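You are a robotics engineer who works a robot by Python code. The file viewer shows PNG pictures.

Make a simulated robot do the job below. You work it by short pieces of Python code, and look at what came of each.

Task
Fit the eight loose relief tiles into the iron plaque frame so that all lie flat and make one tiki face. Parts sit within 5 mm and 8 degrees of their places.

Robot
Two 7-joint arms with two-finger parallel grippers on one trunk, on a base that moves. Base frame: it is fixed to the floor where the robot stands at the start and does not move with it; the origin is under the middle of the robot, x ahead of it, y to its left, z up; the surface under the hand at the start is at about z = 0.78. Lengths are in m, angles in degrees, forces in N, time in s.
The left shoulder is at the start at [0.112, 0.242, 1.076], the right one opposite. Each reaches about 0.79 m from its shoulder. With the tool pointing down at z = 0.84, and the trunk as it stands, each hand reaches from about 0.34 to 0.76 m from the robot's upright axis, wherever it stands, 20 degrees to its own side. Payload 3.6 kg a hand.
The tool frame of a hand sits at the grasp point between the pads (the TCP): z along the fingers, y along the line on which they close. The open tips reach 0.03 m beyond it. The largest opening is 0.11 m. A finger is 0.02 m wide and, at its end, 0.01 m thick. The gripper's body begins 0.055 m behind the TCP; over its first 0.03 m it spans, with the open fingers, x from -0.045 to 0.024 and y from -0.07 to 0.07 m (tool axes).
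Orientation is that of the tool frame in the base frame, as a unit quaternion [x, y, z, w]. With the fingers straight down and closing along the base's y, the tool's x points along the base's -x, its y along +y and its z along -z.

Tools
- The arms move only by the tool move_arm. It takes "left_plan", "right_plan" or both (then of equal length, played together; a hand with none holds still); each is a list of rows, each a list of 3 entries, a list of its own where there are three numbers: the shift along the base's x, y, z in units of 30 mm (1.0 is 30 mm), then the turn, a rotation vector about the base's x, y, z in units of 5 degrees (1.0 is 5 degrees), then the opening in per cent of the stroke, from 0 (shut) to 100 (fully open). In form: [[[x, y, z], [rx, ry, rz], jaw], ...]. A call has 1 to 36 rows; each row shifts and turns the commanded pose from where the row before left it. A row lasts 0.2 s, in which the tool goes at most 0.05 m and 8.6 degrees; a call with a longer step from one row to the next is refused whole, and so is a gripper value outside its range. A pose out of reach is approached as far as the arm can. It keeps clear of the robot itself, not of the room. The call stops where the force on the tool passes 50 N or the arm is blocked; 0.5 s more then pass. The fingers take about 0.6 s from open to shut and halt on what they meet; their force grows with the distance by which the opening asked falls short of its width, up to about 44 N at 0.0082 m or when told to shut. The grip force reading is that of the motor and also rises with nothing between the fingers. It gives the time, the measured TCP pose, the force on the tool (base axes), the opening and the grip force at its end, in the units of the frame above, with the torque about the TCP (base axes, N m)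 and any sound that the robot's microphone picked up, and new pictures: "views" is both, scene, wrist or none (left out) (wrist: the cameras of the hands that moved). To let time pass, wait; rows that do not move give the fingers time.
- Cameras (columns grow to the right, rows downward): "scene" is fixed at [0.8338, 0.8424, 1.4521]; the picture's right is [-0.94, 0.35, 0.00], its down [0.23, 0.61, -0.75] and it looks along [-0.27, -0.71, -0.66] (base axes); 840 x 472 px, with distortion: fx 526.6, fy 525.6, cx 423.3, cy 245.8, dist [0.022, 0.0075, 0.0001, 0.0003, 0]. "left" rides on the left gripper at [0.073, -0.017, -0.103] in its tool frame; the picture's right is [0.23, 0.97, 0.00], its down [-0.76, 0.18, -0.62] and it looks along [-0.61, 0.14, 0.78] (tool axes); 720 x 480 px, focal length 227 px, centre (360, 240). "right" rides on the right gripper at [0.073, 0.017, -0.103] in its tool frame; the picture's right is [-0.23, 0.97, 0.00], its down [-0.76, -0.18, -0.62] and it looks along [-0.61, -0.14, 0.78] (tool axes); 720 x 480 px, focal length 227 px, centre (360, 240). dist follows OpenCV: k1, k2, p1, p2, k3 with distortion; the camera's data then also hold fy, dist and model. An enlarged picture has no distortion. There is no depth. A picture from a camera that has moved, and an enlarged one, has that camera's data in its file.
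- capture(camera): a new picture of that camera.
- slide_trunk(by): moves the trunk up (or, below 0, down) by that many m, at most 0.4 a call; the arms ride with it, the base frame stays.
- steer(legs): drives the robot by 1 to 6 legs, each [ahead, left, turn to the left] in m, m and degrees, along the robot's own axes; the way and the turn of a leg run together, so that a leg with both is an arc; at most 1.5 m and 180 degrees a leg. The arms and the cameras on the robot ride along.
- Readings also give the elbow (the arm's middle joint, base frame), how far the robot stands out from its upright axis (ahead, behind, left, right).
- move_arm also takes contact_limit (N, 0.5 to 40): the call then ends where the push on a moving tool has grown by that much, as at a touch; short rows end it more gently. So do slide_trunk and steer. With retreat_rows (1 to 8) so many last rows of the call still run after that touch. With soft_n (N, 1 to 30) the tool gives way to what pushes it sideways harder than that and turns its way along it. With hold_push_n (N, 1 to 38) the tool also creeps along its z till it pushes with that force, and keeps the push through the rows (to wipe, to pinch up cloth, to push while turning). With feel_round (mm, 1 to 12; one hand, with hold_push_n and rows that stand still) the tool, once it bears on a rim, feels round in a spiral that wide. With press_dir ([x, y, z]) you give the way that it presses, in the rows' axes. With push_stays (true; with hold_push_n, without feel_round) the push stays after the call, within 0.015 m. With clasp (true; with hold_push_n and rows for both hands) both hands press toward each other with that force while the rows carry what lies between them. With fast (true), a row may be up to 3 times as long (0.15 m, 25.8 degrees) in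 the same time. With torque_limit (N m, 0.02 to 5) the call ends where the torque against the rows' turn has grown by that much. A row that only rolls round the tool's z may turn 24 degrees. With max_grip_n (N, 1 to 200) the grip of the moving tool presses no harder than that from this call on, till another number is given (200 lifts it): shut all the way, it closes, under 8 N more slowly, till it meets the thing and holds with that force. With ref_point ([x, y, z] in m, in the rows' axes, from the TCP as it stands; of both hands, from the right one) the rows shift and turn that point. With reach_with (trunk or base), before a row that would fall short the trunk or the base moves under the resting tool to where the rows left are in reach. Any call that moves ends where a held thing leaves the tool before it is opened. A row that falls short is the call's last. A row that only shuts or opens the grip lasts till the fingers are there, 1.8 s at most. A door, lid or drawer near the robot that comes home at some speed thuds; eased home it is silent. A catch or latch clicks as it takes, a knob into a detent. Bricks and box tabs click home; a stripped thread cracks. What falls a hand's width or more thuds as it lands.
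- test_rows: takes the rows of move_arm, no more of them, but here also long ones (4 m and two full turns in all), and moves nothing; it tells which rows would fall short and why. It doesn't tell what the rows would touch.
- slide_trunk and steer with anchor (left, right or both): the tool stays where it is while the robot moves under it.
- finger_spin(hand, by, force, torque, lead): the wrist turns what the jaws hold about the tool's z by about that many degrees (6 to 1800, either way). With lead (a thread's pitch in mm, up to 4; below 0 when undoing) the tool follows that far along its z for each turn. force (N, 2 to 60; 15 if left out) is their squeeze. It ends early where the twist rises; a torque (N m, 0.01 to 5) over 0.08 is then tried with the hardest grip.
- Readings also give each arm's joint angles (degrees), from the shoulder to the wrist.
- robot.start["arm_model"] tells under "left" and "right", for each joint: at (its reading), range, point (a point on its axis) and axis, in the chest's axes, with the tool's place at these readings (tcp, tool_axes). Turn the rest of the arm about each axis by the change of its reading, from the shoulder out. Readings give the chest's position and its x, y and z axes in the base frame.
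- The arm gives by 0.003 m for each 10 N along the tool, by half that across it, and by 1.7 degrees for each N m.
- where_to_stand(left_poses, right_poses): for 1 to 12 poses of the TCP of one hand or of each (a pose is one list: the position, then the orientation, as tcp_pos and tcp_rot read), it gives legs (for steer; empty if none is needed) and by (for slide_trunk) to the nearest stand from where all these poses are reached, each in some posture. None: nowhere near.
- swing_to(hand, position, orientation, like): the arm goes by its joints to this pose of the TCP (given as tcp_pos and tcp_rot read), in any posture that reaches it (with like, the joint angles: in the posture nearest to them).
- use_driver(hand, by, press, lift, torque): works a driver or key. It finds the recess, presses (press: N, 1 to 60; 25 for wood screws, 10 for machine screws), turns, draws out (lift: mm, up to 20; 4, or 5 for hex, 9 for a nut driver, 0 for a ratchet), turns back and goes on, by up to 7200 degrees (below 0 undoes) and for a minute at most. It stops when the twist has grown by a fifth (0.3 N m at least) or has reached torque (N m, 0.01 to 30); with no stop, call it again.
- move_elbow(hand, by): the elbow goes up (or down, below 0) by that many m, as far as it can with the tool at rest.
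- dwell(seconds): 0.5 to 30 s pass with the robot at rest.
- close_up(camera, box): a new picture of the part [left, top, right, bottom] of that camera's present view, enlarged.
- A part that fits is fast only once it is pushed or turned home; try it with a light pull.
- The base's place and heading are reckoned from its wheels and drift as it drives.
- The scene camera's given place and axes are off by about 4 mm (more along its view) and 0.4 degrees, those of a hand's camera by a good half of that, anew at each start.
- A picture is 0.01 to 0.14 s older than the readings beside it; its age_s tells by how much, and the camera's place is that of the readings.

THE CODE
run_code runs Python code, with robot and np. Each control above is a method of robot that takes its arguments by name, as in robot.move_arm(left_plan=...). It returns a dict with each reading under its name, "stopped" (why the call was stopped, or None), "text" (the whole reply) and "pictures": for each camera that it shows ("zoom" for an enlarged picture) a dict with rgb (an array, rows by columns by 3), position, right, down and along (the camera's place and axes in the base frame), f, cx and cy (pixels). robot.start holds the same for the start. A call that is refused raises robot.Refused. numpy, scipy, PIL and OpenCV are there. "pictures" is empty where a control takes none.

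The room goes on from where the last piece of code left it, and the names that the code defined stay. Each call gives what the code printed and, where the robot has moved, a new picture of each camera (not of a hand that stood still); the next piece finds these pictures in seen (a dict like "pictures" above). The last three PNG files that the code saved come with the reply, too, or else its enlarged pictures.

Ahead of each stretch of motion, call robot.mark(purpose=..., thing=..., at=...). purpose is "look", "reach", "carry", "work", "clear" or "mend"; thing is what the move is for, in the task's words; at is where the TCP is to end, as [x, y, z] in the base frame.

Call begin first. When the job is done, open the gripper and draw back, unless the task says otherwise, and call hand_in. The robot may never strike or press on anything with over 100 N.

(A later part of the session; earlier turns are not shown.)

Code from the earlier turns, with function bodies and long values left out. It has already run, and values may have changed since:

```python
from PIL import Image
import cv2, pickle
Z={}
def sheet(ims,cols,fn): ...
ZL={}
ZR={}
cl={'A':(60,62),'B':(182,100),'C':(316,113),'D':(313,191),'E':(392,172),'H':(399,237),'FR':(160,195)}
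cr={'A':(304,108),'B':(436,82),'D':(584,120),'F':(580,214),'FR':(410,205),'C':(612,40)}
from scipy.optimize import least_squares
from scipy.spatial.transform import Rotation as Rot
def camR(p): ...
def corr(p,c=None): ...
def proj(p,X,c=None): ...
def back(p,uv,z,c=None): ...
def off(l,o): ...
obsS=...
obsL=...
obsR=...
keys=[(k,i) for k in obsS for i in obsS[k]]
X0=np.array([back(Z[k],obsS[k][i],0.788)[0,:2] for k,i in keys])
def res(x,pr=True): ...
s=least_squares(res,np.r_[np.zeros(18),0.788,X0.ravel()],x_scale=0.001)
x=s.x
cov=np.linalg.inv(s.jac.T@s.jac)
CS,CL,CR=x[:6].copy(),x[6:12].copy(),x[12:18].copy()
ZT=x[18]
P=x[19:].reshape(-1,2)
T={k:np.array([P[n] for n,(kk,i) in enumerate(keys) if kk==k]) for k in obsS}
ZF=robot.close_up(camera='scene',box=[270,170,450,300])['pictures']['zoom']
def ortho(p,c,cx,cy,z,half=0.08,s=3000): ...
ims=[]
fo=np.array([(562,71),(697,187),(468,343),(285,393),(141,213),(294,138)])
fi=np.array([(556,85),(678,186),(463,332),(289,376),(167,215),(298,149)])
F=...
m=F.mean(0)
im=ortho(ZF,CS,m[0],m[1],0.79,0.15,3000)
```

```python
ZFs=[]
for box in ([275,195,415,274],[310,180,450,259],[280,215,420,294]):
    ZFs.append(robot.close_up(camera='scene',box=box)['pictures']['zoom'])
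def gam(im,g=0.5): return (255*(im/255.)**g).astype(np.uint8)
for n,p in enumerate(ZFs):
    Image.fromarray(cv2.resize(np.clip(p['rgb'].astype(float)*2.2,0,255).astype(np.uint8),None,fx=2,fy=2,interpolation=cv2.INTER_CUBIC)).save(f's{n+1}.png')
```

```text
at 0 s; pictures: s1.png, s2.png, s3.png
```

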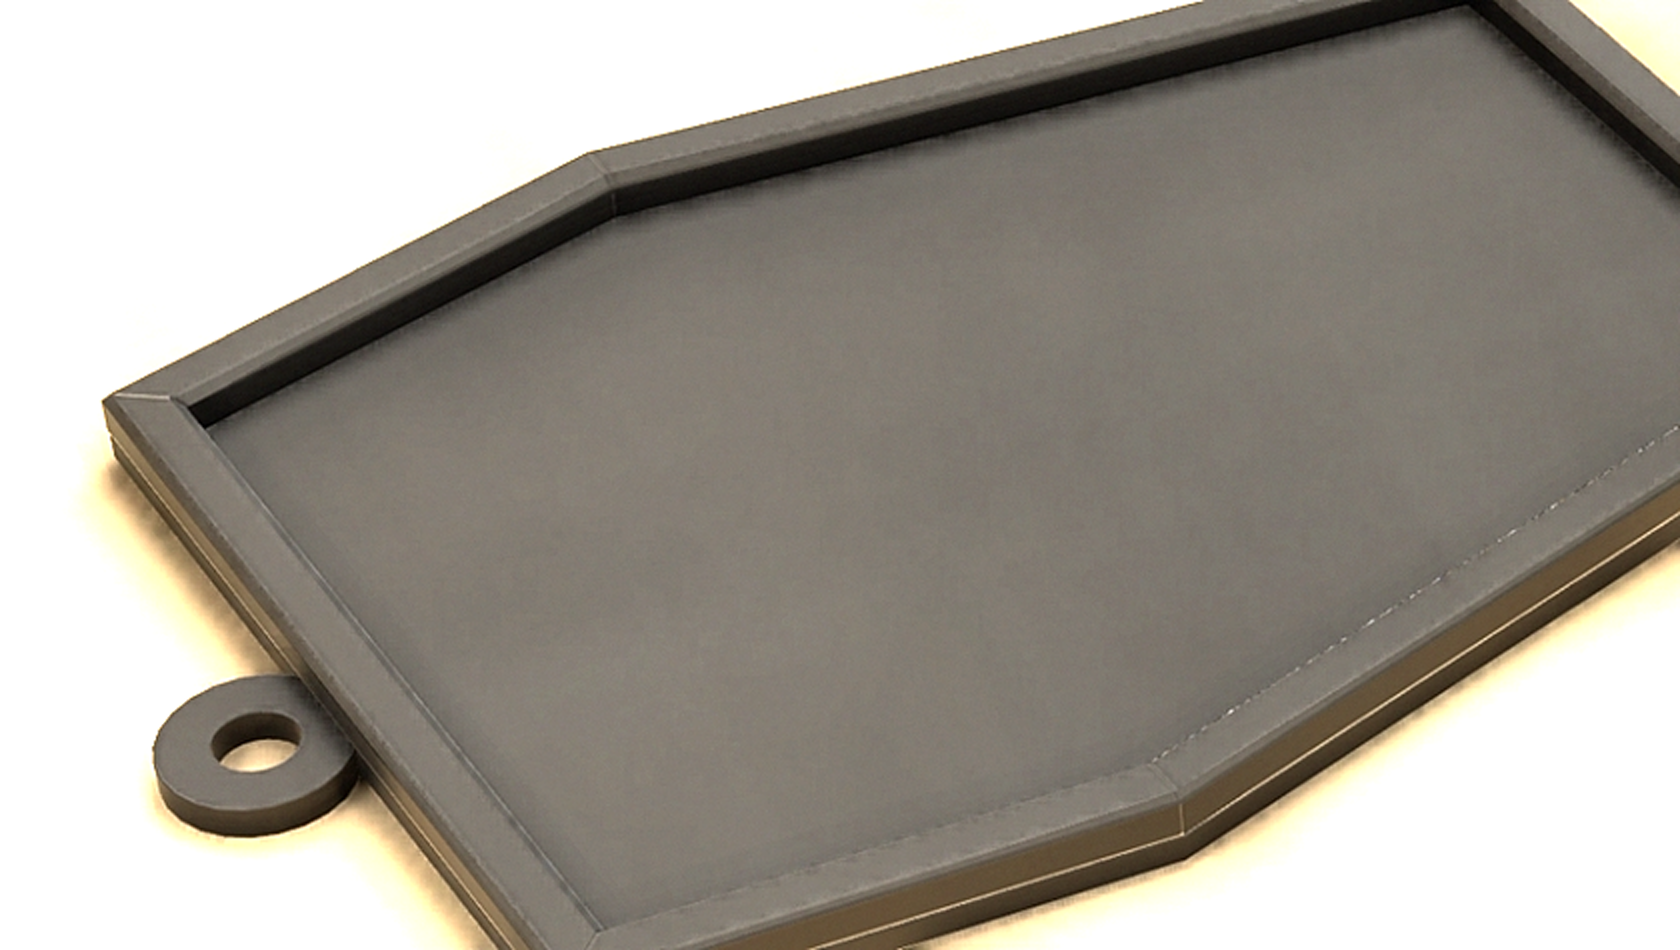

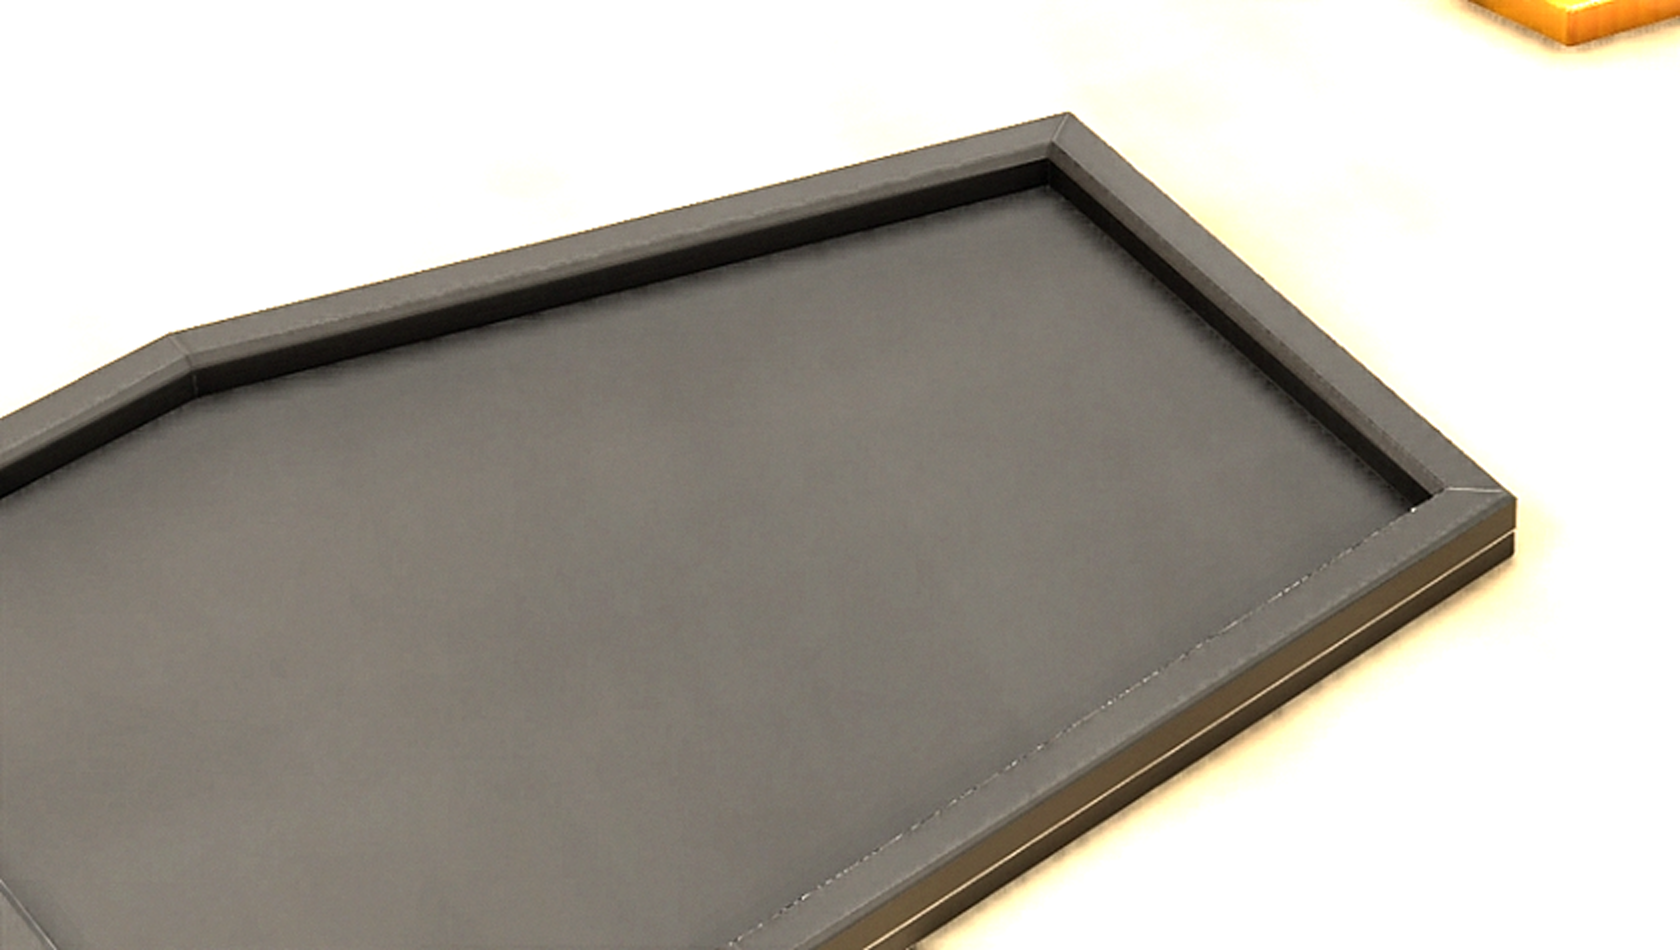

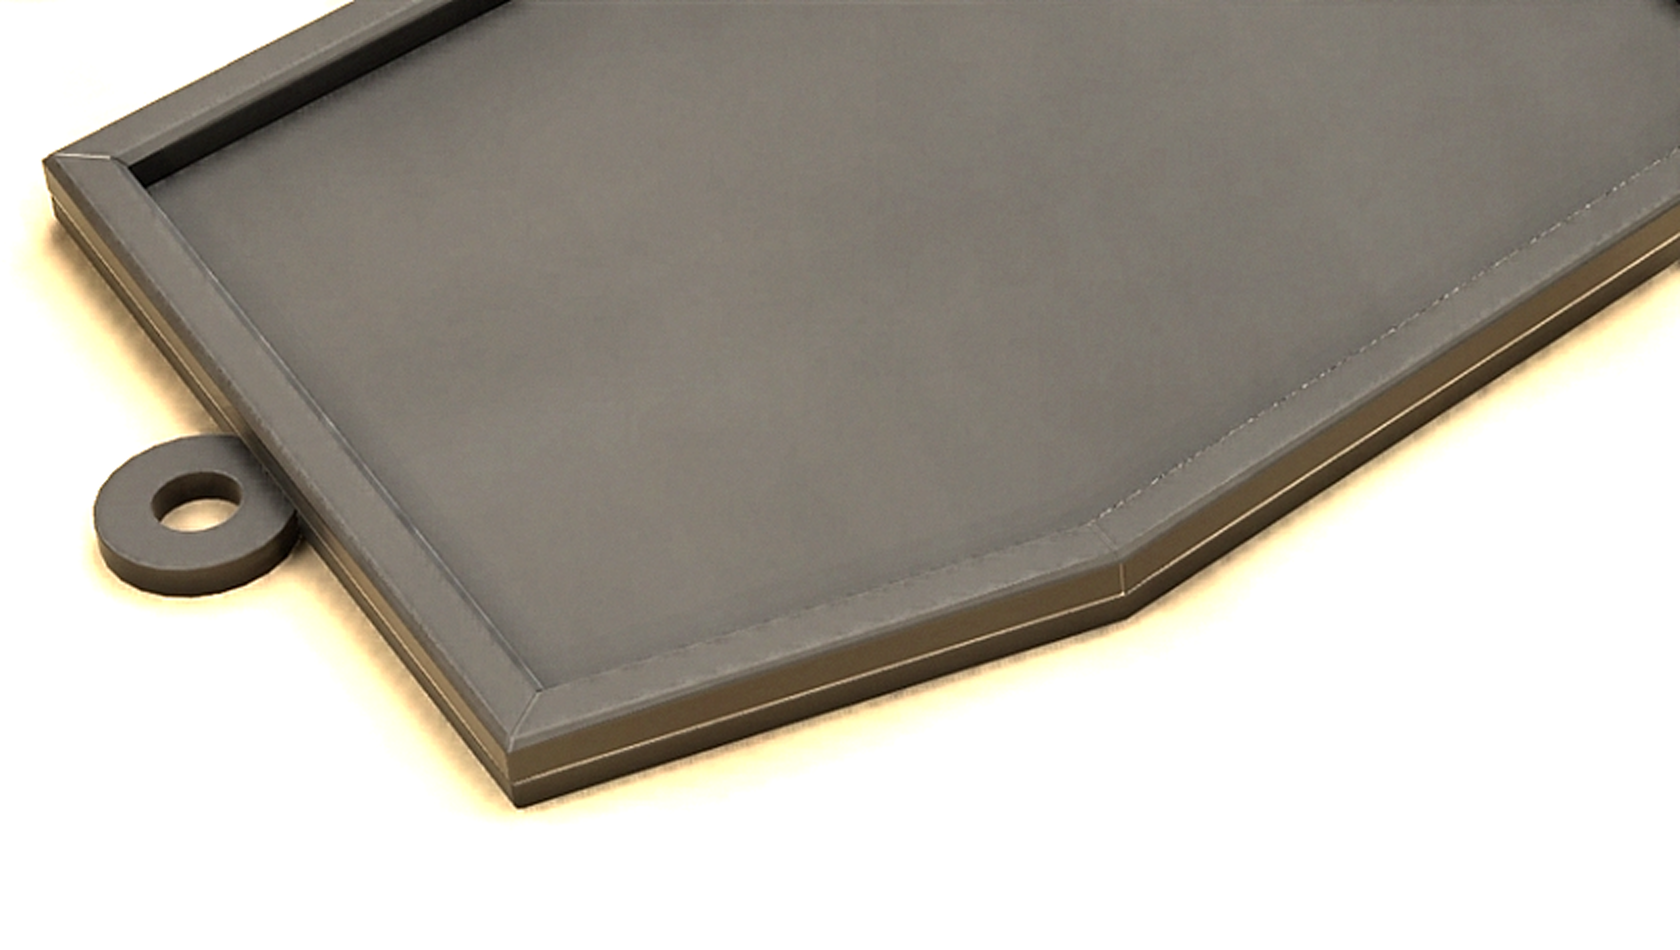

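```python
def offset_poly(P,d):
    # P clockwise; d>0 outward
    e=np.roll(P,-1,0)-P; e/=np.linalg.norm(e,axis=1)[:,None]; n=np.c_[-e[:,1],e[:,0]]
    d=np.broadcast_to(d,(len(P),))
    out=[]
    for i in range(len(P)):
        A=np.array([n[i-1],n[i]]); out.append(P[i]+np.linalg.solve(A,[d[i-1],d[i]]))
    return np.array(out)
def R2(a): return np.array([[np.cos(a),-np.sin(a)],[np.sin(a),np.cos(a)]])
# thickness
bot={('A',1):(563,261),('A',2):(407,304),('A',3):(304,257),('B',4):(317,300),('B',3):(496,333),('B',2):(514,324),('D',3):(257,262),('D',2):(491,354),('E',4):(413,371),('E',5):(243,283),('F',3):(347,346),('F',2):(549,325),('G',3):(432,359),('G',4):(252,314),('H',3):(232,437),('H',2):(682,256)}
th=[]
for (k,i),uv in bot.items():
    X=back(Z[k],obsS[k][i],ZT,CS)[0]
    th.append(least_squares(lambda t:proj(Z[k],X-[0,0,t[0]],CS)[0]-uv,[0.008]).x[0])
print(np.array(th)*1000,np.mean(th))
fobs=[(0,5,'if',615,217),(0,5,'iw',613,190),(0,5,'ti',607,177),(0,5,'to',592,152),(0,4,'iw',189,406),(0,4,'ti',174,397),(0,4,'to',118,394),(0,4,'ow',103,402),(0,4,'ob',115,459),(0,2,'ti',1155,764),(0,2,'to',1177,791),(0,2,'ow',1181,803),(0,2,'of',1184,835),(0,2,'ob',1184,860),(0,3,'ti',597,934),
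(1,0,'if',1049,185),(1,0,'iw',1050,158),(1,0,'ti',1053,143),(1,0,'to',1069,113),(1,5,'if',196,398),(1,5,'iw',193,371),(1,5,'ti',187,357),(1,5,'to',173,333),(1,1,'ti',1448,488),(1,1,'to',1503,491),(1,1,'ow',1517,499),(1,1,'of',1515,532),(1,1,'ob',1514,553),
(2,3,'ti',539,693),(2,3,'to',513,739),(2,3,'ow',510,752),(2,3,'of',514,784),(2,3,'ob',518,808),(2,2,'ti',1096,524),(2,2,'to',1117,551),(2,2,'ow',1121,563),(2,2,'of',1124,595),(2,2,'ob',1124,619),(2,4,'ti',113,157),(2,4,'to',57,154),(2,4,'ow',43,162),(2,4,'iw',128,165)]
ZTAB=ZT-np.mean(th)
def hexa(wb,wm,wt,hm,H):
    # local: a along the face's up, b to its left
    return np.array([[-H/2,-wb],[-H/2,wb],[-H/2+hm,wm],[H/2,wt],[H/2,-wt],[-H/2+hm,-wm]])
def fmodel(x):
    Pl=hexa(*x[3:8]); w,c,tb,h,cz=x[8:13]
    W=Pl@R2(x[2]).T+x[:2]
    L={'if':(0,tb),'iw':(0,tb+h-cz),'ti':(c,tb+h),'to':(w-c,tb+h),'ow':(w,tb+h-cz),'of':(w,tb),'ob':(w,0)}
    return {k:np.c_[offset_poly(W,d),np.full(6,ZTAB+z)] for k,(d,z) in L.items()}
def fres(x):
    M=fmodel(x); return np.concatenate([proj(ZFs[n],M[t][i],CS)[0]-np.array([u,v])/2 for n,i,t,u,v in fobs])
s=least_squares(fres,[0.66,0.03,np.radians(14.5),.06,.092,.076,.157,.243,.012,.002,.005,.008,.002],x_scale=.001)
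FX=s.x; print(FX[:2],np.degrees(FX[2]),FX[3:]*1000,'rms',np.sqrt(np.mean(s.fun**2)),np.abs(s.fun).max(),ZTAB)
```

```text
[7.62   7.5839 7.6568 7.6996 7.6547 7.6139 8.2693 8.183  8.2295 8.0187 8.3238 7.8732 8.5723 8.3105 9.0136 8.2831] 0.008056625893133216
[0.6595 0.0334] 13.967325011799542 [ 60.3768  90.7859  76.5861 155.1428 240.4514  10.6071   1.6846   5.1269   8.0369   1.5958] rms 0.8627623171013459 2.7041088610712904 0.7798849864798961
at 0 s; pictures: none, as the robot has not moved
```

```python
names='ABCDEFGH'
TC={k:T[k].mean(0) for k in names}
TL={k:T[k]-TC[k] for k in names}   # local shapes (axes = base axes at start)
# matched edges (tile, edge index) ; frame edges: 0 bottom,1 lower-left,2 upper-left,3 top,4 upper-right,5 lower-right
pairs=[(('H',5),('G',1)),(('H',4),('F',3)),(('H',0),('A',1)),(('G',2),('F',2)),(('G',0),('A',2)),(('G',3),('E',3)),(('G',4),('C',1)),(('F',1),('E',4)),(('A',3),('C',0)),(('E',2),('C',2)),(('E',0),('D',0)),(('E',1),('B',2)),(('C',3),('B',1)),(('B',3),('D',3))]
walls=[(('H',2),0),(('H',3),1),(('H',1),5),(('F',0),1),(('A',0),5),(('E',5),1),(('E',6),2),(('C',6),5),(('C',5),4),(('D',1),2),(('D',2),3),(('B',4),3),(('B',0),4)]
def edge(P,i): return P[i],P[(i+1)%len(P)]
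def dist_out(a,b,p):
    e=(b-a)/np.linalg.norm(b-a); return np.array([-e[1],e[0]])@(p-a)
def place(k,q,TL=None):
    TL=TL or globals()['TL']; return TL[k]@R2(q[2]).T+q[:2]
def gaps(Q,W,TL_=None):
    Ps={k:place(k,Q[k],TL_) for k in Q}; g=[];gw=[]
    for (k,i),(l,j) in pairs:
        a,b=edge(Ps[k],i); c,d=edge(Ps[l],j)
        g.append([(dist_out(a,b,c)+dist_out(c,d,b))/2,(dist_out(a,b,d)+dist_out(c,d,a))/2])
    for (k,i),j in walls:
        a,b=edge(W,j); c,d=edge(Ps[k],i); gw.append([-dist_out(a,b,c),-dist_out(a,b,d)])
    return np.array(g),np.array(gw)
WL=hexa(*FX[3:8])
def solve_puzzle(WL,TL_):
    init={'H':(-.09,0,2,90),'F':(-.04,.05,0,11),'A':(-.04,-.05,0,169),'G':(-.01,0,1,90),'E':(.04,.045,0,-90),'C':(.04,-.045,3,-90),'D':(.09,.04,2,-90),'B':(.09,-.04,4,-90)}
    x0=[]
    for k in names:
        a,b,i,d=init[k]; p,q=edge(TL_[k],i); x0+=[a,b,np.radians(d)-np.arctan2(*(q-p)[::-1])]
    def f(x):
        Q={k:x[3*n:3*n+3] for n,k in enumerate(names)}; g,gw=gaps(Q,WL,TL_)
        return np.r_[(g-x[-2]).ravel(),(gw-x[-1]).ravel()]*1000
    s=least_squares(f,np.r_[x0,.002,.001],x_scale=.01)
    return {k:s.x[3*n:3*n+3].copy() for n,k in enumerate(names)},s
Q,s=solve_puzzle(WL,TL)
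print(s.x[-2:]*1000,np.sqrt(np.mean(s.fun**2)))
g,gw=gaps(Q,WL)
for p,v in zip(pairs+walls,np.r_[g,gw]): print(p,(v*1000).round(2))
for k in names: print(k,Q[k][:2]*1000,(np.degrees(Q[k][2]+FX[2])+180)%360-180)
def draw_face(fn):
    S=3500;n=950; im=np.full((n,n,3),40,np.uint8)
    j,i=np.meshgrid(np.arange(n),np.arange(n)); A=np.c_[((n/2-i)/S).ravel(),((n/2-j)/S).ravel()]
    px=lambda P:np.c_[n/2-P[:,1]*S,n/2-P[:,0]*S].round().astype(np.int32)
    for k in names:
        Xw=(A-Q[k][:2])@R2(Q[k][2])+TC[k]
        uv=proj(Z[k],np.c_[Xw,np.full(len(Xw),ZT)],CS).astype(np.float32)-.5
        t=cv2.remap(Z[k]['rgb'],uv[:,0].reshape(n,n),uv[:,1].reshape(n,n),cv2.INTER_LINEAR)
        m=np.zeros((n,n),np.uint8); cv2.fillPoly(m,[px(place(k,Q[k]))],1); im[m>0]=t[m>0]
    cv2.polylines(im,[px(WL)],True,(255,255,255),1); Image.fromarray(im).save(fn)
draw_face('s1.png')
```

```text
[1.9666 1.5345] 0.22726136353610205
(('H', 5), ('G', 1)) [1.65 2.01]
(('H', 4), ('F', 3)) [1.9  1.88]
(('H', 0), ('A', 1)) [1.9  1.86]
(('G', 2), ('F', 2)) [1.72 2.4 ]
(('G', 0), ('A', 2)) [2.43 2.13]
(('G', 3), ('E', 3)) [2.   2.24]
(('G', 4), ('C', 1)) [1.95 1.75]
(('F', 1), ('E', 4)) [1.8  1.97]
(('A', 3), ('C', 0)) [2.14 1.51]
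(('E', 2), ('C', 2)) [2.18 2.08]
(('E', 0), ('D', 0)) [1.8  2.15]
(('E', 1), ('B', 2)) [2.27 1.52]
(('C', 3), ('B', 1)) [1.76 1.84]
(('B', 3), ('D', 3)) [2.21 2.03]
(('H', 2), 0) [1.3  1.43]
(('H', 3), 1) [1.55 1.12]
(('H', 1), 5) [1.27 1.42]
(('F', 0), 1) [1.66 1.45]
(('A', 0), 5) [1.84 1.66]
(('E', 5), 1) [1.53 1.43]
(('E', 6), 2) [1.71 1.92]
(('C', 6), 5) [1.7  1.77]
(('C', 5), 4) [1.05 1.71]
(('D', 1), 2) [1.77 1.6 ]
(('D', 2), 3) [1.57 1.49]
(('B', 4), 3) [1.27 1.33]
(('B', 0), 4) [1.82 1.53]
A [-36.017 -50.535] 51.26322775226956
B [ 85.3153 -30.8651] 47.88398253844326
C [ 38.9942 -54.0617] 11.531517105282404
D [91.9296 41.7109] -26.718941212417462
E [36.2376 42.456 ] 154.24197943072727
F [-35.9179  50.0363] -132.43371547145247
G [-12.6853  -0.6039] 6.164553050694536
H [-89.2268  -0.1379] 101.66505681401702
at 0 s; pictures: s1.png
```

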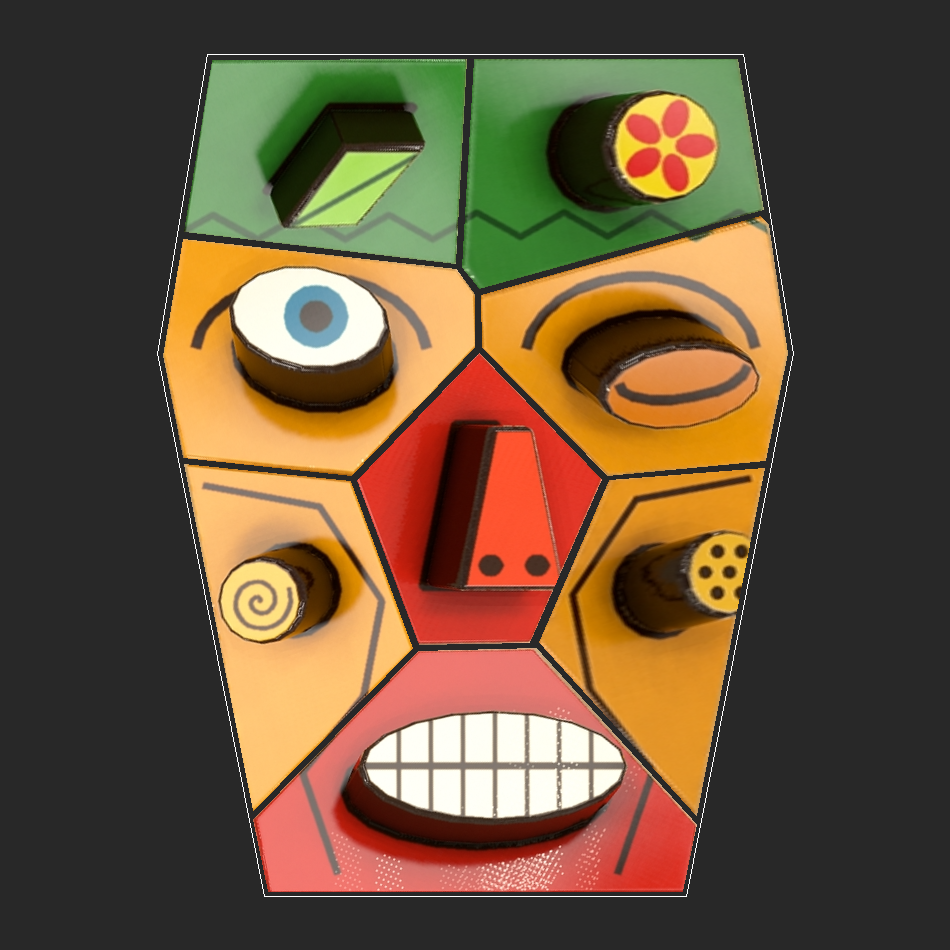

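```python
def tri(obs):
    f=lambda X:np.concatenate([proj(p,X,c)[0]-uv for p,c,uv in obs])
    s=least_squares(f,back(obs[0][0],obs[0][2],0.8,obs[0][1])[0],x_scale=.001); return s.x,np.abs(s.fun).max()
print(tri([(Z['A'],CS,(394,203)),(ZL['A'],CL,(141,301)),(ZR['A'],CR,(351,317))]))
print(tri([(Z['B'],CS,(417,196)),(ZL['B'],CL,(323,267)),(ZR['B'],CR,(362,241))]))
print(tri([(Z['E'],CS,(434,212)),(ZL['E'],CL,(374,256))]))
print(tri([(Z['F'],CS,(447,201)),(ZR['F'],CR,(419,265))]))
ZB=ZT+0.014
ims=[]
for k in names:
    im=ortho(Z[k],CS,TC[k][0],TC[k][1],ZB,0.05,4200).copy()
    for g_ in range(0,420,42):
        cv2.line(im,(g_,0),(g_,6),(0,0,0),1);cv2.line(im,(0,g_),(6,g_),(0,0,0),1)
    cv2.circle(im,(210,210),2,(0,0,255),-1); ims.append(im)
sheet(ims,4,'s1.png')
```

```text
(array([ 0.4409, -0.1055,  0.8011]), np.float64(0.4704890167444091))
(array([0.4357, 0.0777, 0.8012]), np.float64(2.0648025089375324))
(array([0.4627, 0.4228, 0.8017]), np.float64(0.38175776168395714))
(array([0.7113, 0.3495, 0.8014]), np.float64(0.4718252899497202))
at 0 s; pictures: s1.png
```

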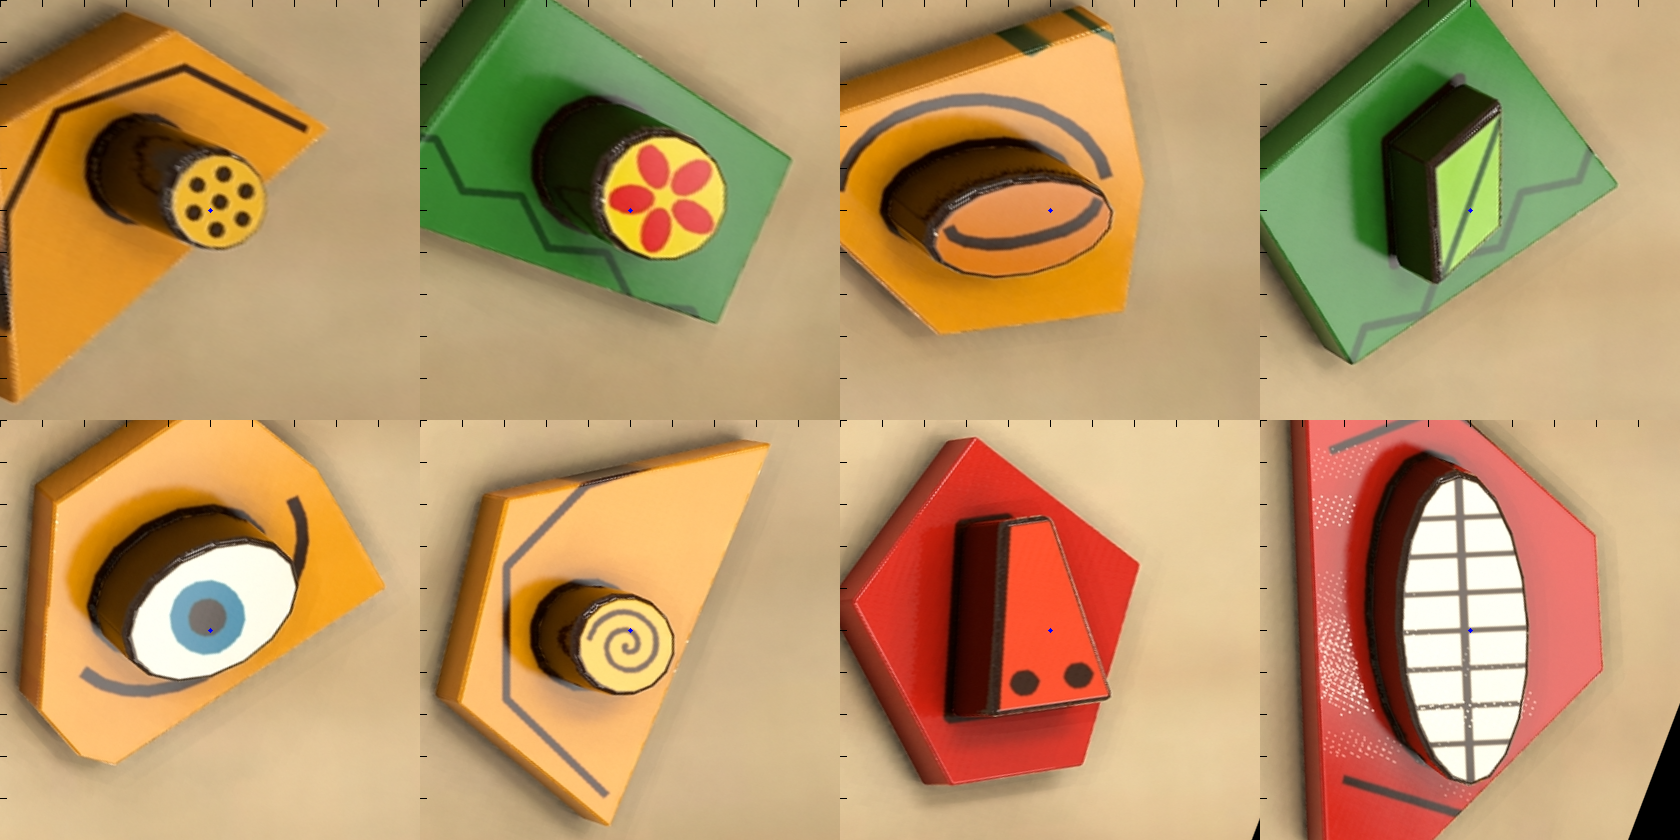

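```python
ZB=ZT+0.0135
def o2w(k,u,v,zo=ZT+0.014):
    X=np.array([TC[k][0]+.05-v/4200,TC[k][1]+.05-u/4200,zo])
    return back(Z[k],proj(Z[k],X,CS)+0.5,ZB,CS)[0,:2]
BC={'A':o2w('A',219,202),'B':o2w('B',242,194),'C':o2w('C',181,227),'D':o2w('D',207,194),'E':o2w('E',211,188),'F':o2w('F',205,223),'G':o2w('G',200,196),'H':o2w('H',204,209)}
for k in names:
    loc=(BC[k]-TC[k])@R2(Q[k][2]).T+Q[k][:2]
    print(k,BC[k],'face',loc*1000,'target',loc@R2(FX[2]).T+FX[:2])
S0=robot.start['pictures']['scene']
def back_scene(uv,z):
    K=np.array([[526.6,0,423.3],[0,525.6,245.8],[0,0,1]]); n=cv2.undistortPoints(np.array(uv,float).reshape(-1,1,2),K,S0['dist']).reshape(-1,2)
    return back(S0,n*526.6+[423.3,245.8],z,CS)
print('table',back_scene([(403,95),(688,363),(176,141),(254,470),(470,468)],0.78))
def quat(psi): return (Rot.from_euler('z',psi,degrees=True)*Rot.from_quat([0,1,0,0])).as_quat().tolist()
def pose(p,psi): return [float(v) for v in p]+quat(psi)
zg=0.82
print(robot.where_to_stand(left_poses=[pose([.862,.297,zg],-82)])['text'])
print(robot.where_to_stand(left_poses=[pose([.862,.297,zg],98)])['text'])
print(robot.where_to_stand(left_poses=[pose([.862,.297,zg],-82),pose([.41,.277,zg],-88),pose([.74,.1,zg],-30),pose([.70,-.005,zg],-76)])['text'])
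print(robot.test_rows(left_plan=[[[(.862-.3981)/.03,(.297-.3467)/.03,(zg-1.076)/.03],[0,0,-82/5],60]])['text'])
```

```text
A [ 0.4412 -0.1047] face [-33.2748 -51.5693] target [ 0.6397 -0.0247]
B [0.4373 0.0783] face [ 92.5949 -35.4868] target [0.7579 0.0213]
C [0.4069 0.2776] face [ 34.8749 -47.1738] target [ 0.7047 -0.004 ]
D [0.5417 0.2901] face [94.9422 39.7965] target [0.742  0.0949]
E [0.4648 0.4222] face [32.6962 45.8881] target [0.6802 0.0858]
F [0.7119 0.3495] face [-32.6468  51.0051] target [0.6155 0.075 ]
G [0.8637 0.2964] face [-9.1592  1.093 ] target [0.6504 0.0322]
H [0.6028 0.4793] face [-90.5337  -0.0766] target [0.5717 0.0114]
table [[ 0.3801 -0.5343  0.78  ]
 [ 0.2815  0.5189  0.78  ]
 [ 1.0009 -0.4833  0.78  ]
 [ 0.9238  0.4562  0.78  ]
 [ 0.6619  0.5532  0.78  ]]
legs: [[0.225, 0.075, 0.0], [0.0, 0.0, -30.0]]
by: 0.1
legs: [[0.225, 0.075, 0.0], [0.0, 0.0, -30.0]]
by: 0.1
legs: [[0.225, -0.075, 0.0], [0.0, 0.0, -30.0]]
by: 0.1
left hand would fall short: row 1 (row 1: joint 1, 2 at its end (1 is at the shoulder); short by 0.222 m and 34.0 degrees; no clear posture reaches the last pose from here; it does with the base 0.2 m ahead and 0.0 to the left; with reach_with the robot looks for a place from which the rows are in reach)
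at 0 s; pictures: scene
```

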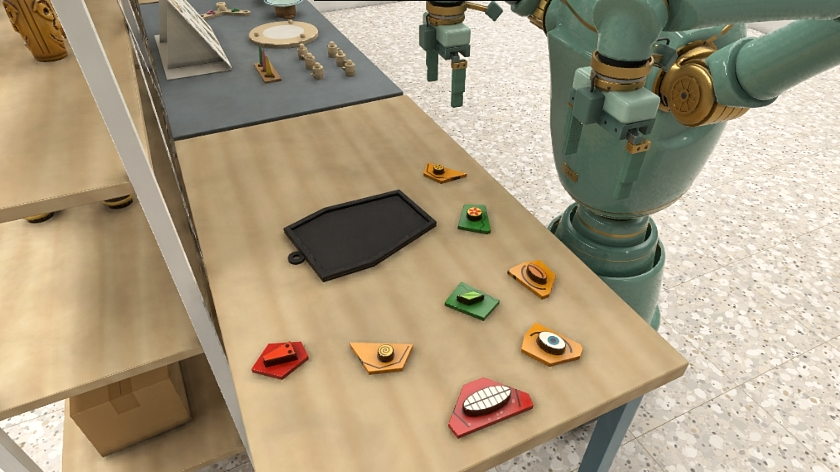

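```python
p=robot.close_up(camera='scene',box=[480,20,840,400])['pictures']['zoom']
im=cv2.resize(p['rgb'],None,fx=2,fy=2,interpolation=cv2.INTER_CUBIC)
print(p['rgb'].shape)
for z in np.arange(0.3,1.11,0.1):
    for x_ in (0,0.1,0.15,0.2):
        u=proj(p,[x_,0,z],CS)[0]*2; cv2.circle(im,(int(u[0]),int(u[1])),3,(255,0,0) if x_==0 else (0,0,255),-1)
        if x_==0: cv2.putText(im,'%.1f'%z,(int(u[0])+5,int(u[1])),0,0.5,(255,255,0),1)
Image.fromarray(im).save('s1.png')
p2=robot.close_up(camera='left',box=[200,0,500,100])['pictures']['zoom']
Image.fromarray(gam(p2['rgb'],.7)).save('s2.png')
for pts in ([.864,.296],[.712,.35],[.603,.479],[.742,.095],[.705,-.004],[.68,.086]):
    for psi in (-80,0,100):
        print(pts,psi,robot.where_to_stand(left_poses=[pose(pts+[zg],psi)])['text'].replace('\n',' '))
for psi in (-80,0,100): print(robot.where_to_stand(right_poses=[pose([.758,.021,zg],psi)])['text'].replace('\n',' '))
```

```text
(475, 840, 3)
[0.864, 0.296] -80 legs: [[0.225, 0.075, 0.0], [0.0, 0.0, -30.0]] by: 0.1
[0.864, 0.296] 0 legs: [[0.225, 0.075, 0.0], [0.0, 0.0, -30.0]] by: 0.1
[0.864, 0.296] 100 legs: [[0.225, 0.075, 0.0], [0.0, 0.0, -30.0]] by: 0.1
[0.712, 0.35] -80 legs: [[0.15, 0.0, 0.0]] by: 0.0
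[0.712, 0.35] 0 legs: [[0.15, 0.0, 0.0]] by: 0.0
[0.712, 0.35] 100 legs: [[0.15, 0.0, 0.0]] by: 0.0
[0.603, 0.479] -80 legs: [[0.075, 0.0, 0.0]] by: 0.0
[0.603, 0.479] 0 legs: [[0.075, 0.0, 0.0]] by: 0.0
[0.603, 0.479] 100 legs: [[0.075, 0.0, 0.0]] by: 0.0
[0.742, 0.095] -80 legs: [[0.15, -0.15, 0.0]] by: 0.0
[0.742, 0.095] 0 legs: [[0.15, -0.15, 0.0]] by: 0.0
[0.742, 0.095] 100 legs: [[0.15, -0.15, 0.0]] by: 0.0
[0.705, -0.004] -80 legs: [[0.15, -0.075, 0.0]] by: 0.0
[0.705, -0.004] 0 legs: [[0.15, -0.075, 0.0]] by: 0.0
[0.705, -0.004] 100 legs: [[0.15, -0.075, 0.0]] by: 0.0
[0.68, 0.086] -80 legs: [[0.15, 0.0, 0.0]] by: 0.0
[0.68, 0.086] 0 legs: [[0.15, 0.0, 0.0]] by: 0.0
[0.68, 0.086] 100 legs: [[0.15, 0.0, 0.0]] by: 0.0
legs: [[0.15, 0.075, 0.0], [0.0, 0.0, 15.0]] by: 0.0
legs: [[0.15, 0.075, 0.0], [0.0, 0.0, 15.0]] by: 0.0
legs: [[0.15, 0.075, 0.0], [0.0, 0.0, 15.0]] by: 0.0
at 0 s; pictures: scene, s1.png, s2.png
```

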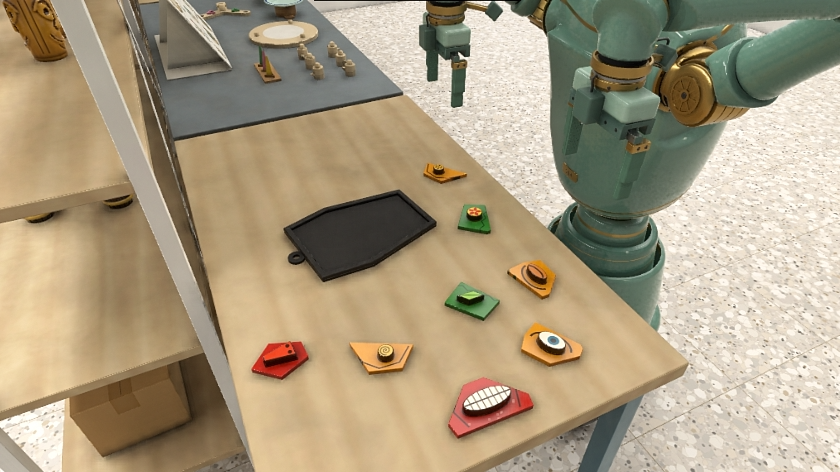

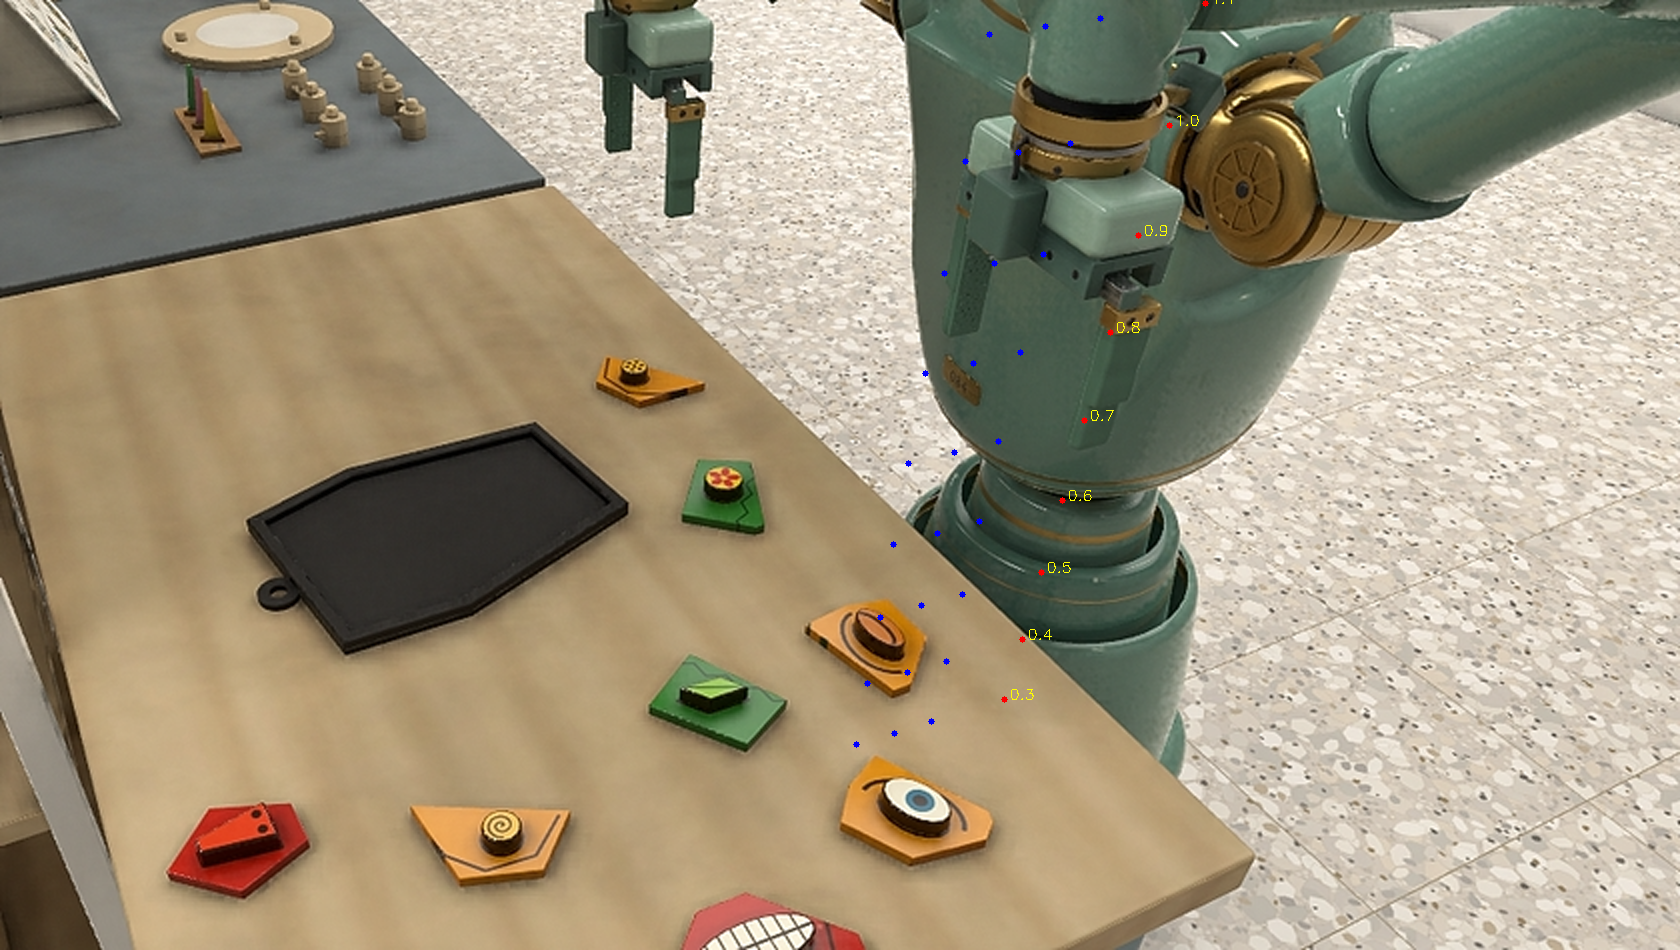

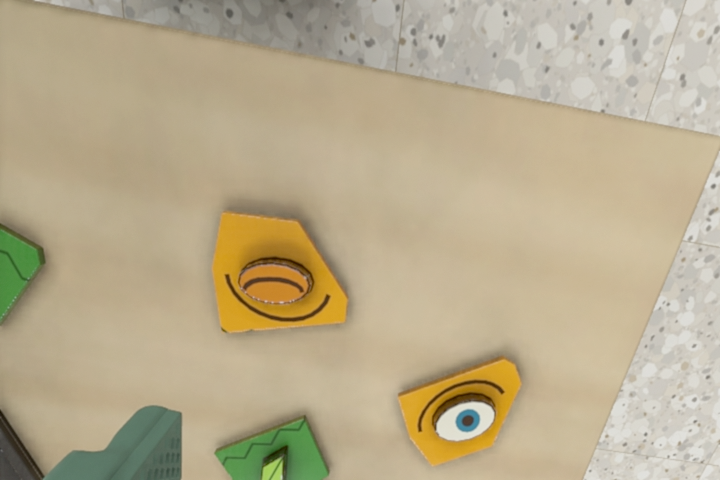

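```python
AM=robot.start['arm_model']
def fk(hand,q,allp=False):
    m=AM[hand]; R=np.eye(3); t=np.zeros(3); pts=[]
    for i in range(7):
        a=np.array(m['axis'][i]); a=a/np.linalg.norm(a); p=np.array(m['point'][i])
        pts.append(R@p+t)
        Ri=Rot.from_rotvec(a*np.radians(q[i]-m['at'][i])).as_matrix()
        t=R@(p-Ri@p)+t; R=R@Ri
    tcp=R@np.array(m['tcp'])+t; Rt=R@np.array(m['tool_axes']).T
    return (tcp,Rt,pts) if allp else (tcp,Rt)
CH0=np.array(robot.start['chest position']); CA0=np.array(robot.start['chest axes']).T
for h in('left','right'):
    tcp,Rt,pts=fk(h,AM[h]['at'],True); print(h,CA0@tcp+CH0,(CA0@Rt).round(2).tolist()); print(np.array([CA0@p+CH0 for p in pts]))
def ik(hand,p,Rw,q0,ch=CH0,ca=CA0,w=0.0002):
    m=AM[hand]; lo,hi=np.array(m['range']).T
    pc=ca.T@(np.array(p)-ch); Rc=ca.T@Rw
    def f(q):
        t,R=fk(hand,q); U,_,V=np.linalg.svd(Rc.T@R)
        return np.r_[(t-pc)*100,Rot.from_matrix(U@V).as_rotvec()*20,(q-q0)*w]
    s=least_squares(f,np.clip(q0,lo+.1,hi-.1),bounds=(lo,hi),max_nfev=60)
    return s.x,np.linalg.norm(s.fun[:3])/100,np.degrees(np.linalg.norm(s.fun[3:6])/20)
def Rtool(psi): return Rot.from_quat(quat(psi)).as_matrix()
for d in (0.5,0.55,0.58,0.6,0.62,0.65):
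    for q0 in (AM['left']['at'],[60,30,60,60,100,-60,0]):
        print(d,ik('left',[.112+d,.29,.82],Rtool(0),np.array(q0,float)))
for d in (0.5,0.55,0.58,0.6,0.62):
    print(d,robot.test_rows(left_plan=[[[(.112+d-.3981)/.03,(.29-.3467)/.03,(zg-1.076)/.03],[0,0,0],60]])['text'])
```

```text
left [0.3983 0.3465 1.0745] [[-1.0, -0.0, 0.0], [-0.0, 1.0, 0.0], [-0.0, 0.0, -1.0]]
[[0.1127 0.1741 1.0749]
 [0.1127 0.2422 1.0749]
 [0.1117 0.3122 1.1369]
 [0.1378 0.471  1.2874]
 [0.2301 0.4427 1.2934]
 [0.3981 0.3464 1.2645]
 [0.3982 0.3465 1.2095]]
right [ 0.4663 -0.0287  1.0441] [[-1.0, -0.0, -0.0], [-0.0, 1.0, -0.0], [0.0, -0.0, -1.0]]
[[ 0.1127 -0.1732  1.0748]
 [ 0.1127 -0.2413  1.0748]
 [ 0.1905 -0.2687  1.1191]
 [ 0.381  -0.3051  1.2236]
 [ 0.4254 -0.2202  1.2365]
 [ 0.4664 -0.0287  1.2341]
 [ 0.4664 -0.0287  1.1791]]
0.5 (array([-56.1743, 147.    ,  42.6951,  77.1051, 136.4718, -70.4685,  49.4624]), np.float64(1.7377230860678077e-07), np.float64(2.5985861381010007e-05))
0.5 (array([  65.5855,   26.1158,  -28.5788,   77.1265,  104.8169, -150.8646,   83.0672]), np.float64(5.582201765816101e-06), np.float64(0.0004656445400346987))
0.55 (array([-66.    , 147.    ,  58.397 ,  64.5315, 131.6321, -79.5548,  48.6543]), np.float64(0.010096991647460434), np.float64(2.5697432072642266))
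0.55 (array([  71.0802,    9.7985,   -8.2912,   57.0267,   72.7379, -147.03  ,   61.0306]), np.float64(9.841312173619303e-07), np.float64(0.00014984382692945117))
0.58 (array([-66.    , 147.    ,  58.4357,  62.6296, 130.4737, -75.7143,  45.5691]), np.float64(0.025481739921814035), np.float64(6.345707517818203))
0.58 (array([  80.5308,   10.5396,  -16.8091,   39.1685,   66.4937, -128.9886,   48.5642]), np.float64(4.9146812300950104e-06), np.float64(0.0007855306988822473))
0.6 (array([-66.    , 147.    ,  58.4153,  61.5477, 129.6442, -73.0787,  43.7049]), np.float64(0.03614059226031197), np.float64(8.847852942746767))
0.6 (array([  94.7101,    8.056 ,  -41.0274,   11.1578,   75.5009, -106.5226,   33.1428]), np.float64(0.0010026857314645754), np.float64(0.27111863435200406))
0.62 (array([-66.    , 147.    ,  58.3622,  60.5885, 128.7922, -70.4132,  41.9782]), np.float64(0.047145938311870896), np.float64(11.323698348246742))
0.62 (array([  94.4817,    7.5089,  -35.5798,   11.144 ,   68.351 , -103.2137,   31.3014]), np.float64(0.011539593179218653), np.float64(3.0994849164612446))
0.65 (array([-66.    , 147.    ,  58.2341,  59.3433, 127.4954, -66.414 ,  39.6315]), np.float64(0.06434912184797005), np.float64(14.96331908709936))
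0.65 (array([ 94.9791,   7.8506, -43.1951,  11.1377,  72.7184, -96.961 ,  29.33  ]), np.float64(0.027604522129237537), np.float64(7.308337410462057))
0.5 every row is in reach
0.55 left hand would fall short: row 1 (row 1: joint 1, 2 at its end (1 is at the shoulder); short by 0.021 m and 0.0 degrees; another posture of the arm reaches the last pose; with reach_with the robot looks for a place from which the rows are in reach)
0.58 left hand would fall short: row 1 (row 1: joint 1, 2 at its end (1 is at the shoulder); short by 0.051 m and 0.0 degrees; another posture of the arm reaches the last pose; with reach_with the robot looks for a place from which the rows are in reach)
0.6 left hand would fall short: row 1 (row 1: joint 1, 2 at its end (1 is at the shoulder); short by 0.071 m and 0.0 degrees; the last pose is in reach with the trunk moved by -0.1 m; with reach_with the robot looks for a place from which the rows are in reach)
0.62 left hand would fall short: row 1 (row 1: joint 1, 2 at its end (1 is at the shoulder); short by 0.092 m and 0.0 degrees; the last pose is in reach with the trunk moved by -0.15 m; with reach_with the robot looks for a place from which the rows are in reach)
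at 0 s; pictures: scene
```

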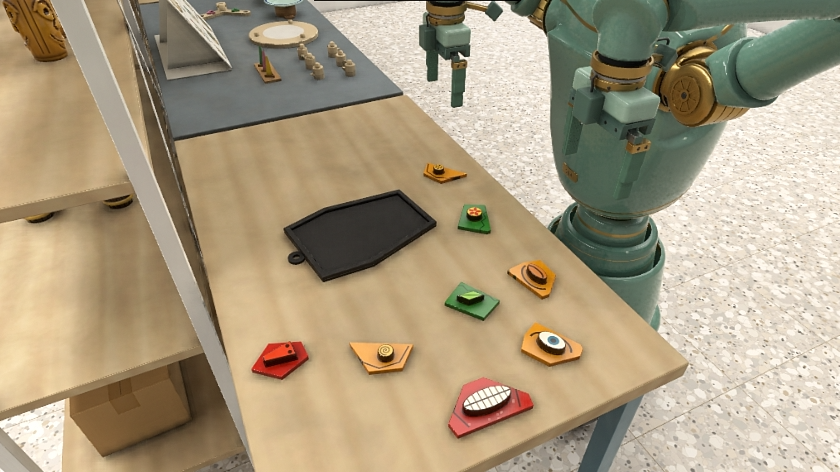

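```python
def chest_at(b):
    Rz=Rot.from_euler('z',b[2],degrees=True).as_matrix()
    return Rz@CH0+[b[0],b[1],0],Rz@CA0
def best(hand,p,psi,b,q0):
    ch,ca=chest_at(b); lo,hi=np.array(AM[hand]['range']).T
    q,ep,er=ik(hand,p,Rtool(psi),np.array(q0,float),ch,ca,w=0.0005)
    el=ca@fk(hand,q,True)[2][3]+ch
    return 'q %s err %.1fmm %.1f marg %.0f elbow %s'%(q.round(0),ep*1000,er,np.min(np.minimum(q-lo,hi-q)),el.round(2))
TG={k:((BC[k]-TC[k])@R2(Q[k][2]).T+Q[k][:2])@R2(FX[2]).T+FX[:2] for k in names}
DL={k:(np.degrees(Q[k][2]+FX[2])+180)%360-180 for k in names}
qL=[105,35,-80,90,95,-110,0]; qR=[105,25,-80,90,-95,110,-50]
S_0=(0,0,0);S_1=(.13,.03,2);S_2=(.13,.03,-18)
for hand,k,pp,b0,b1 in [('left','C',-87.5,S_0,S_1),('left','D',0,S_1,S_1),('left','D',-180,S_1,S_1),('left','E',-230,S_1,S_1),('left','H',-177.7,S_1,S_1),('left','H',-177.7,S_2,S_2),('left','F',-50,S_2,S_2),('left','G',-82,S_2,S_2),('right','B',-48,S_0,S_1),('right','A',-60,S_2,S_2)]:
    q0=qL if hand=='left' else qR
    print(hand,k,'pick ',best(hand,np.r_[BC[k],zg],pp,b0,q0)); print('       place',best(hand,np.r_[TG[k],zg+.02],pp+DL[k],b1,q0))
```

```text
left C pick  q [  92.   68.  -90.  131.  110. -102.    7.] err 0.0mm 0.0 marg 13 elbow [0.25 0.52 1.04]
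       place q [  96.   -4.  -84.   60.  115. -111.   22.] err 0.0mm 0.0 marg 19 elbow [0.54 0.24 1.03]
left D pick  q [100.  61. -98. 128. 110. -98.  97.] err 0.0mm 0.0 marg 16 elbow [0.4  0.54 1.06]
       place q [  99.    9.  -89.   64.  118. -106.   60.] err 0.0mm 0.0 marg 32 elbow [0.54 0.31 1.04]
left D pick  q [  85.   61.  -80.  128.  112. -109.  -80.] err 0.0mm 0.0 marg 16 elbow [0.39 0.54 1.02]
       place q [  88.    7.  -69.   64.  109. -123. -114.] err 0.0mm 0.0 marg 30 elbow [0.54 0.3  1.  ]
left E pick  q [  94.   93.  -95.  136.  108.  -95. -160.] err 0.0mm 0.0 marg 8 elbow [0.24 0.59 1.07]
       place q [  98.   15.  -88.   83.  118. -108.   25.] err 0.0mm 0.0 marg 38 elbow [0.54 0.34 1.04]
left H pick  q [  66.   72.  -54.  101.  114. -110. -118.] err 0.0mm 0.0 marg 43 elbow [0.33 0.57 1.01]
       place q [ 102.    7.  -95.  100.  118. -103.   47.] err 0.0mm 0.0 marg 30 elbow [0.55 0.3  1.06]
left H pick  q [ 112.  111. -107.  110.  114.  -98. -130.] err 0.0mm 0.0 marg 34 elbow [0.32 0.54 1.06]
       place q [ 104.   36.  -98.  123.  116. -101.   60.] err 0.0mm 0.0 marg 21 elbow [0.62 0.3  1.07]
left F pick  q [ 93.  83. -89. 102. 115. -96.  16.] err 0.0mm 0.0 marg 42 elbow [0.47 0.5  1.06]
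       place q [  89.   49.  -80.  122.  118. -114.  -54.] err 0.0mm 0.0 marg 22 elbow [0.59 0.36 1.02]
left G pick  q [  89.   51.  -73.   55.  113. -107.  -27.] err 0.0mm 0.0 marg 51 elbow [0.58 0.37 1.02]
       place q [ 101.   40.  -93.  110.  117. -103.   44.] err 0.0mm 0.0 marg 34 elbow [0.61 0.32 1.06]
right B pick  q [ 104.   -1. -101.   92. -119.   94.  -67.] err 0.0mm 0.0 marg 22 elbow [ 0.42 -0.21  1.07]
       place q [ 107.    4. -104.   56. -109.   95. -156.] err 0.0mm 0.0 marg 16 elbow [ 0.56 -0.19  1.08]
right A pick  q [ 103.   17. -102.  128. -129.   97.  -55.] err 0.0mm 0.0 marg 16 elbow [ 0.43 -0.39  1.06]
       place q [ 109.   -9. -104.   71. -110.   93. -139.] err 0.0mm 0.0 marg 14 elbow [ 0.47 -0.26  1.09]
at 0 s; pictures: none, as the robot has not moved
```

```python
def ortho2(p,c,ctr,z,ang,half,s):
    n=int(2*half*s); j,i=np.meshgrid(np.arange(n),np.arange(n))
    A=np.c_[(half-(i+.5)/s).ravel(),(half-(j+.5)/s).ravel()]@R2(ang).T+ctr
    uv=proj(p,np.c_[A,np.full(n*n,z)],c).astype(np.float32)-.5
    return cv2.remap(p['rgb'],uv[:,0].reshape(n,n),uv[:,1].reshape(n,n),cv2.INTER_CUBIC)
ims=[]
for k,p,c,h in [('A',ZR['A'],CR,.02),('B',ZR['B'],CR,.02),('C',ZL['C'],CL,.028),('D',Z['D'],CS,.028),('E',Z['E'],CS,.028),('F',Z['F'],CS,.02),('G',Z['G'],CS,.028),('H',Z['H'],CS,.042)]:
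    im=ortho2(p,c,BC[k],ZB,-Q[k][2],h,210/h).copy()[:420,:420]; cv2.drawMarker(im,(210,210),(0,0,255),0,12); ims.append(im)
sheet(ims,4,'s1.png')
```

```text
at 0 s; pictures: s1.png
```

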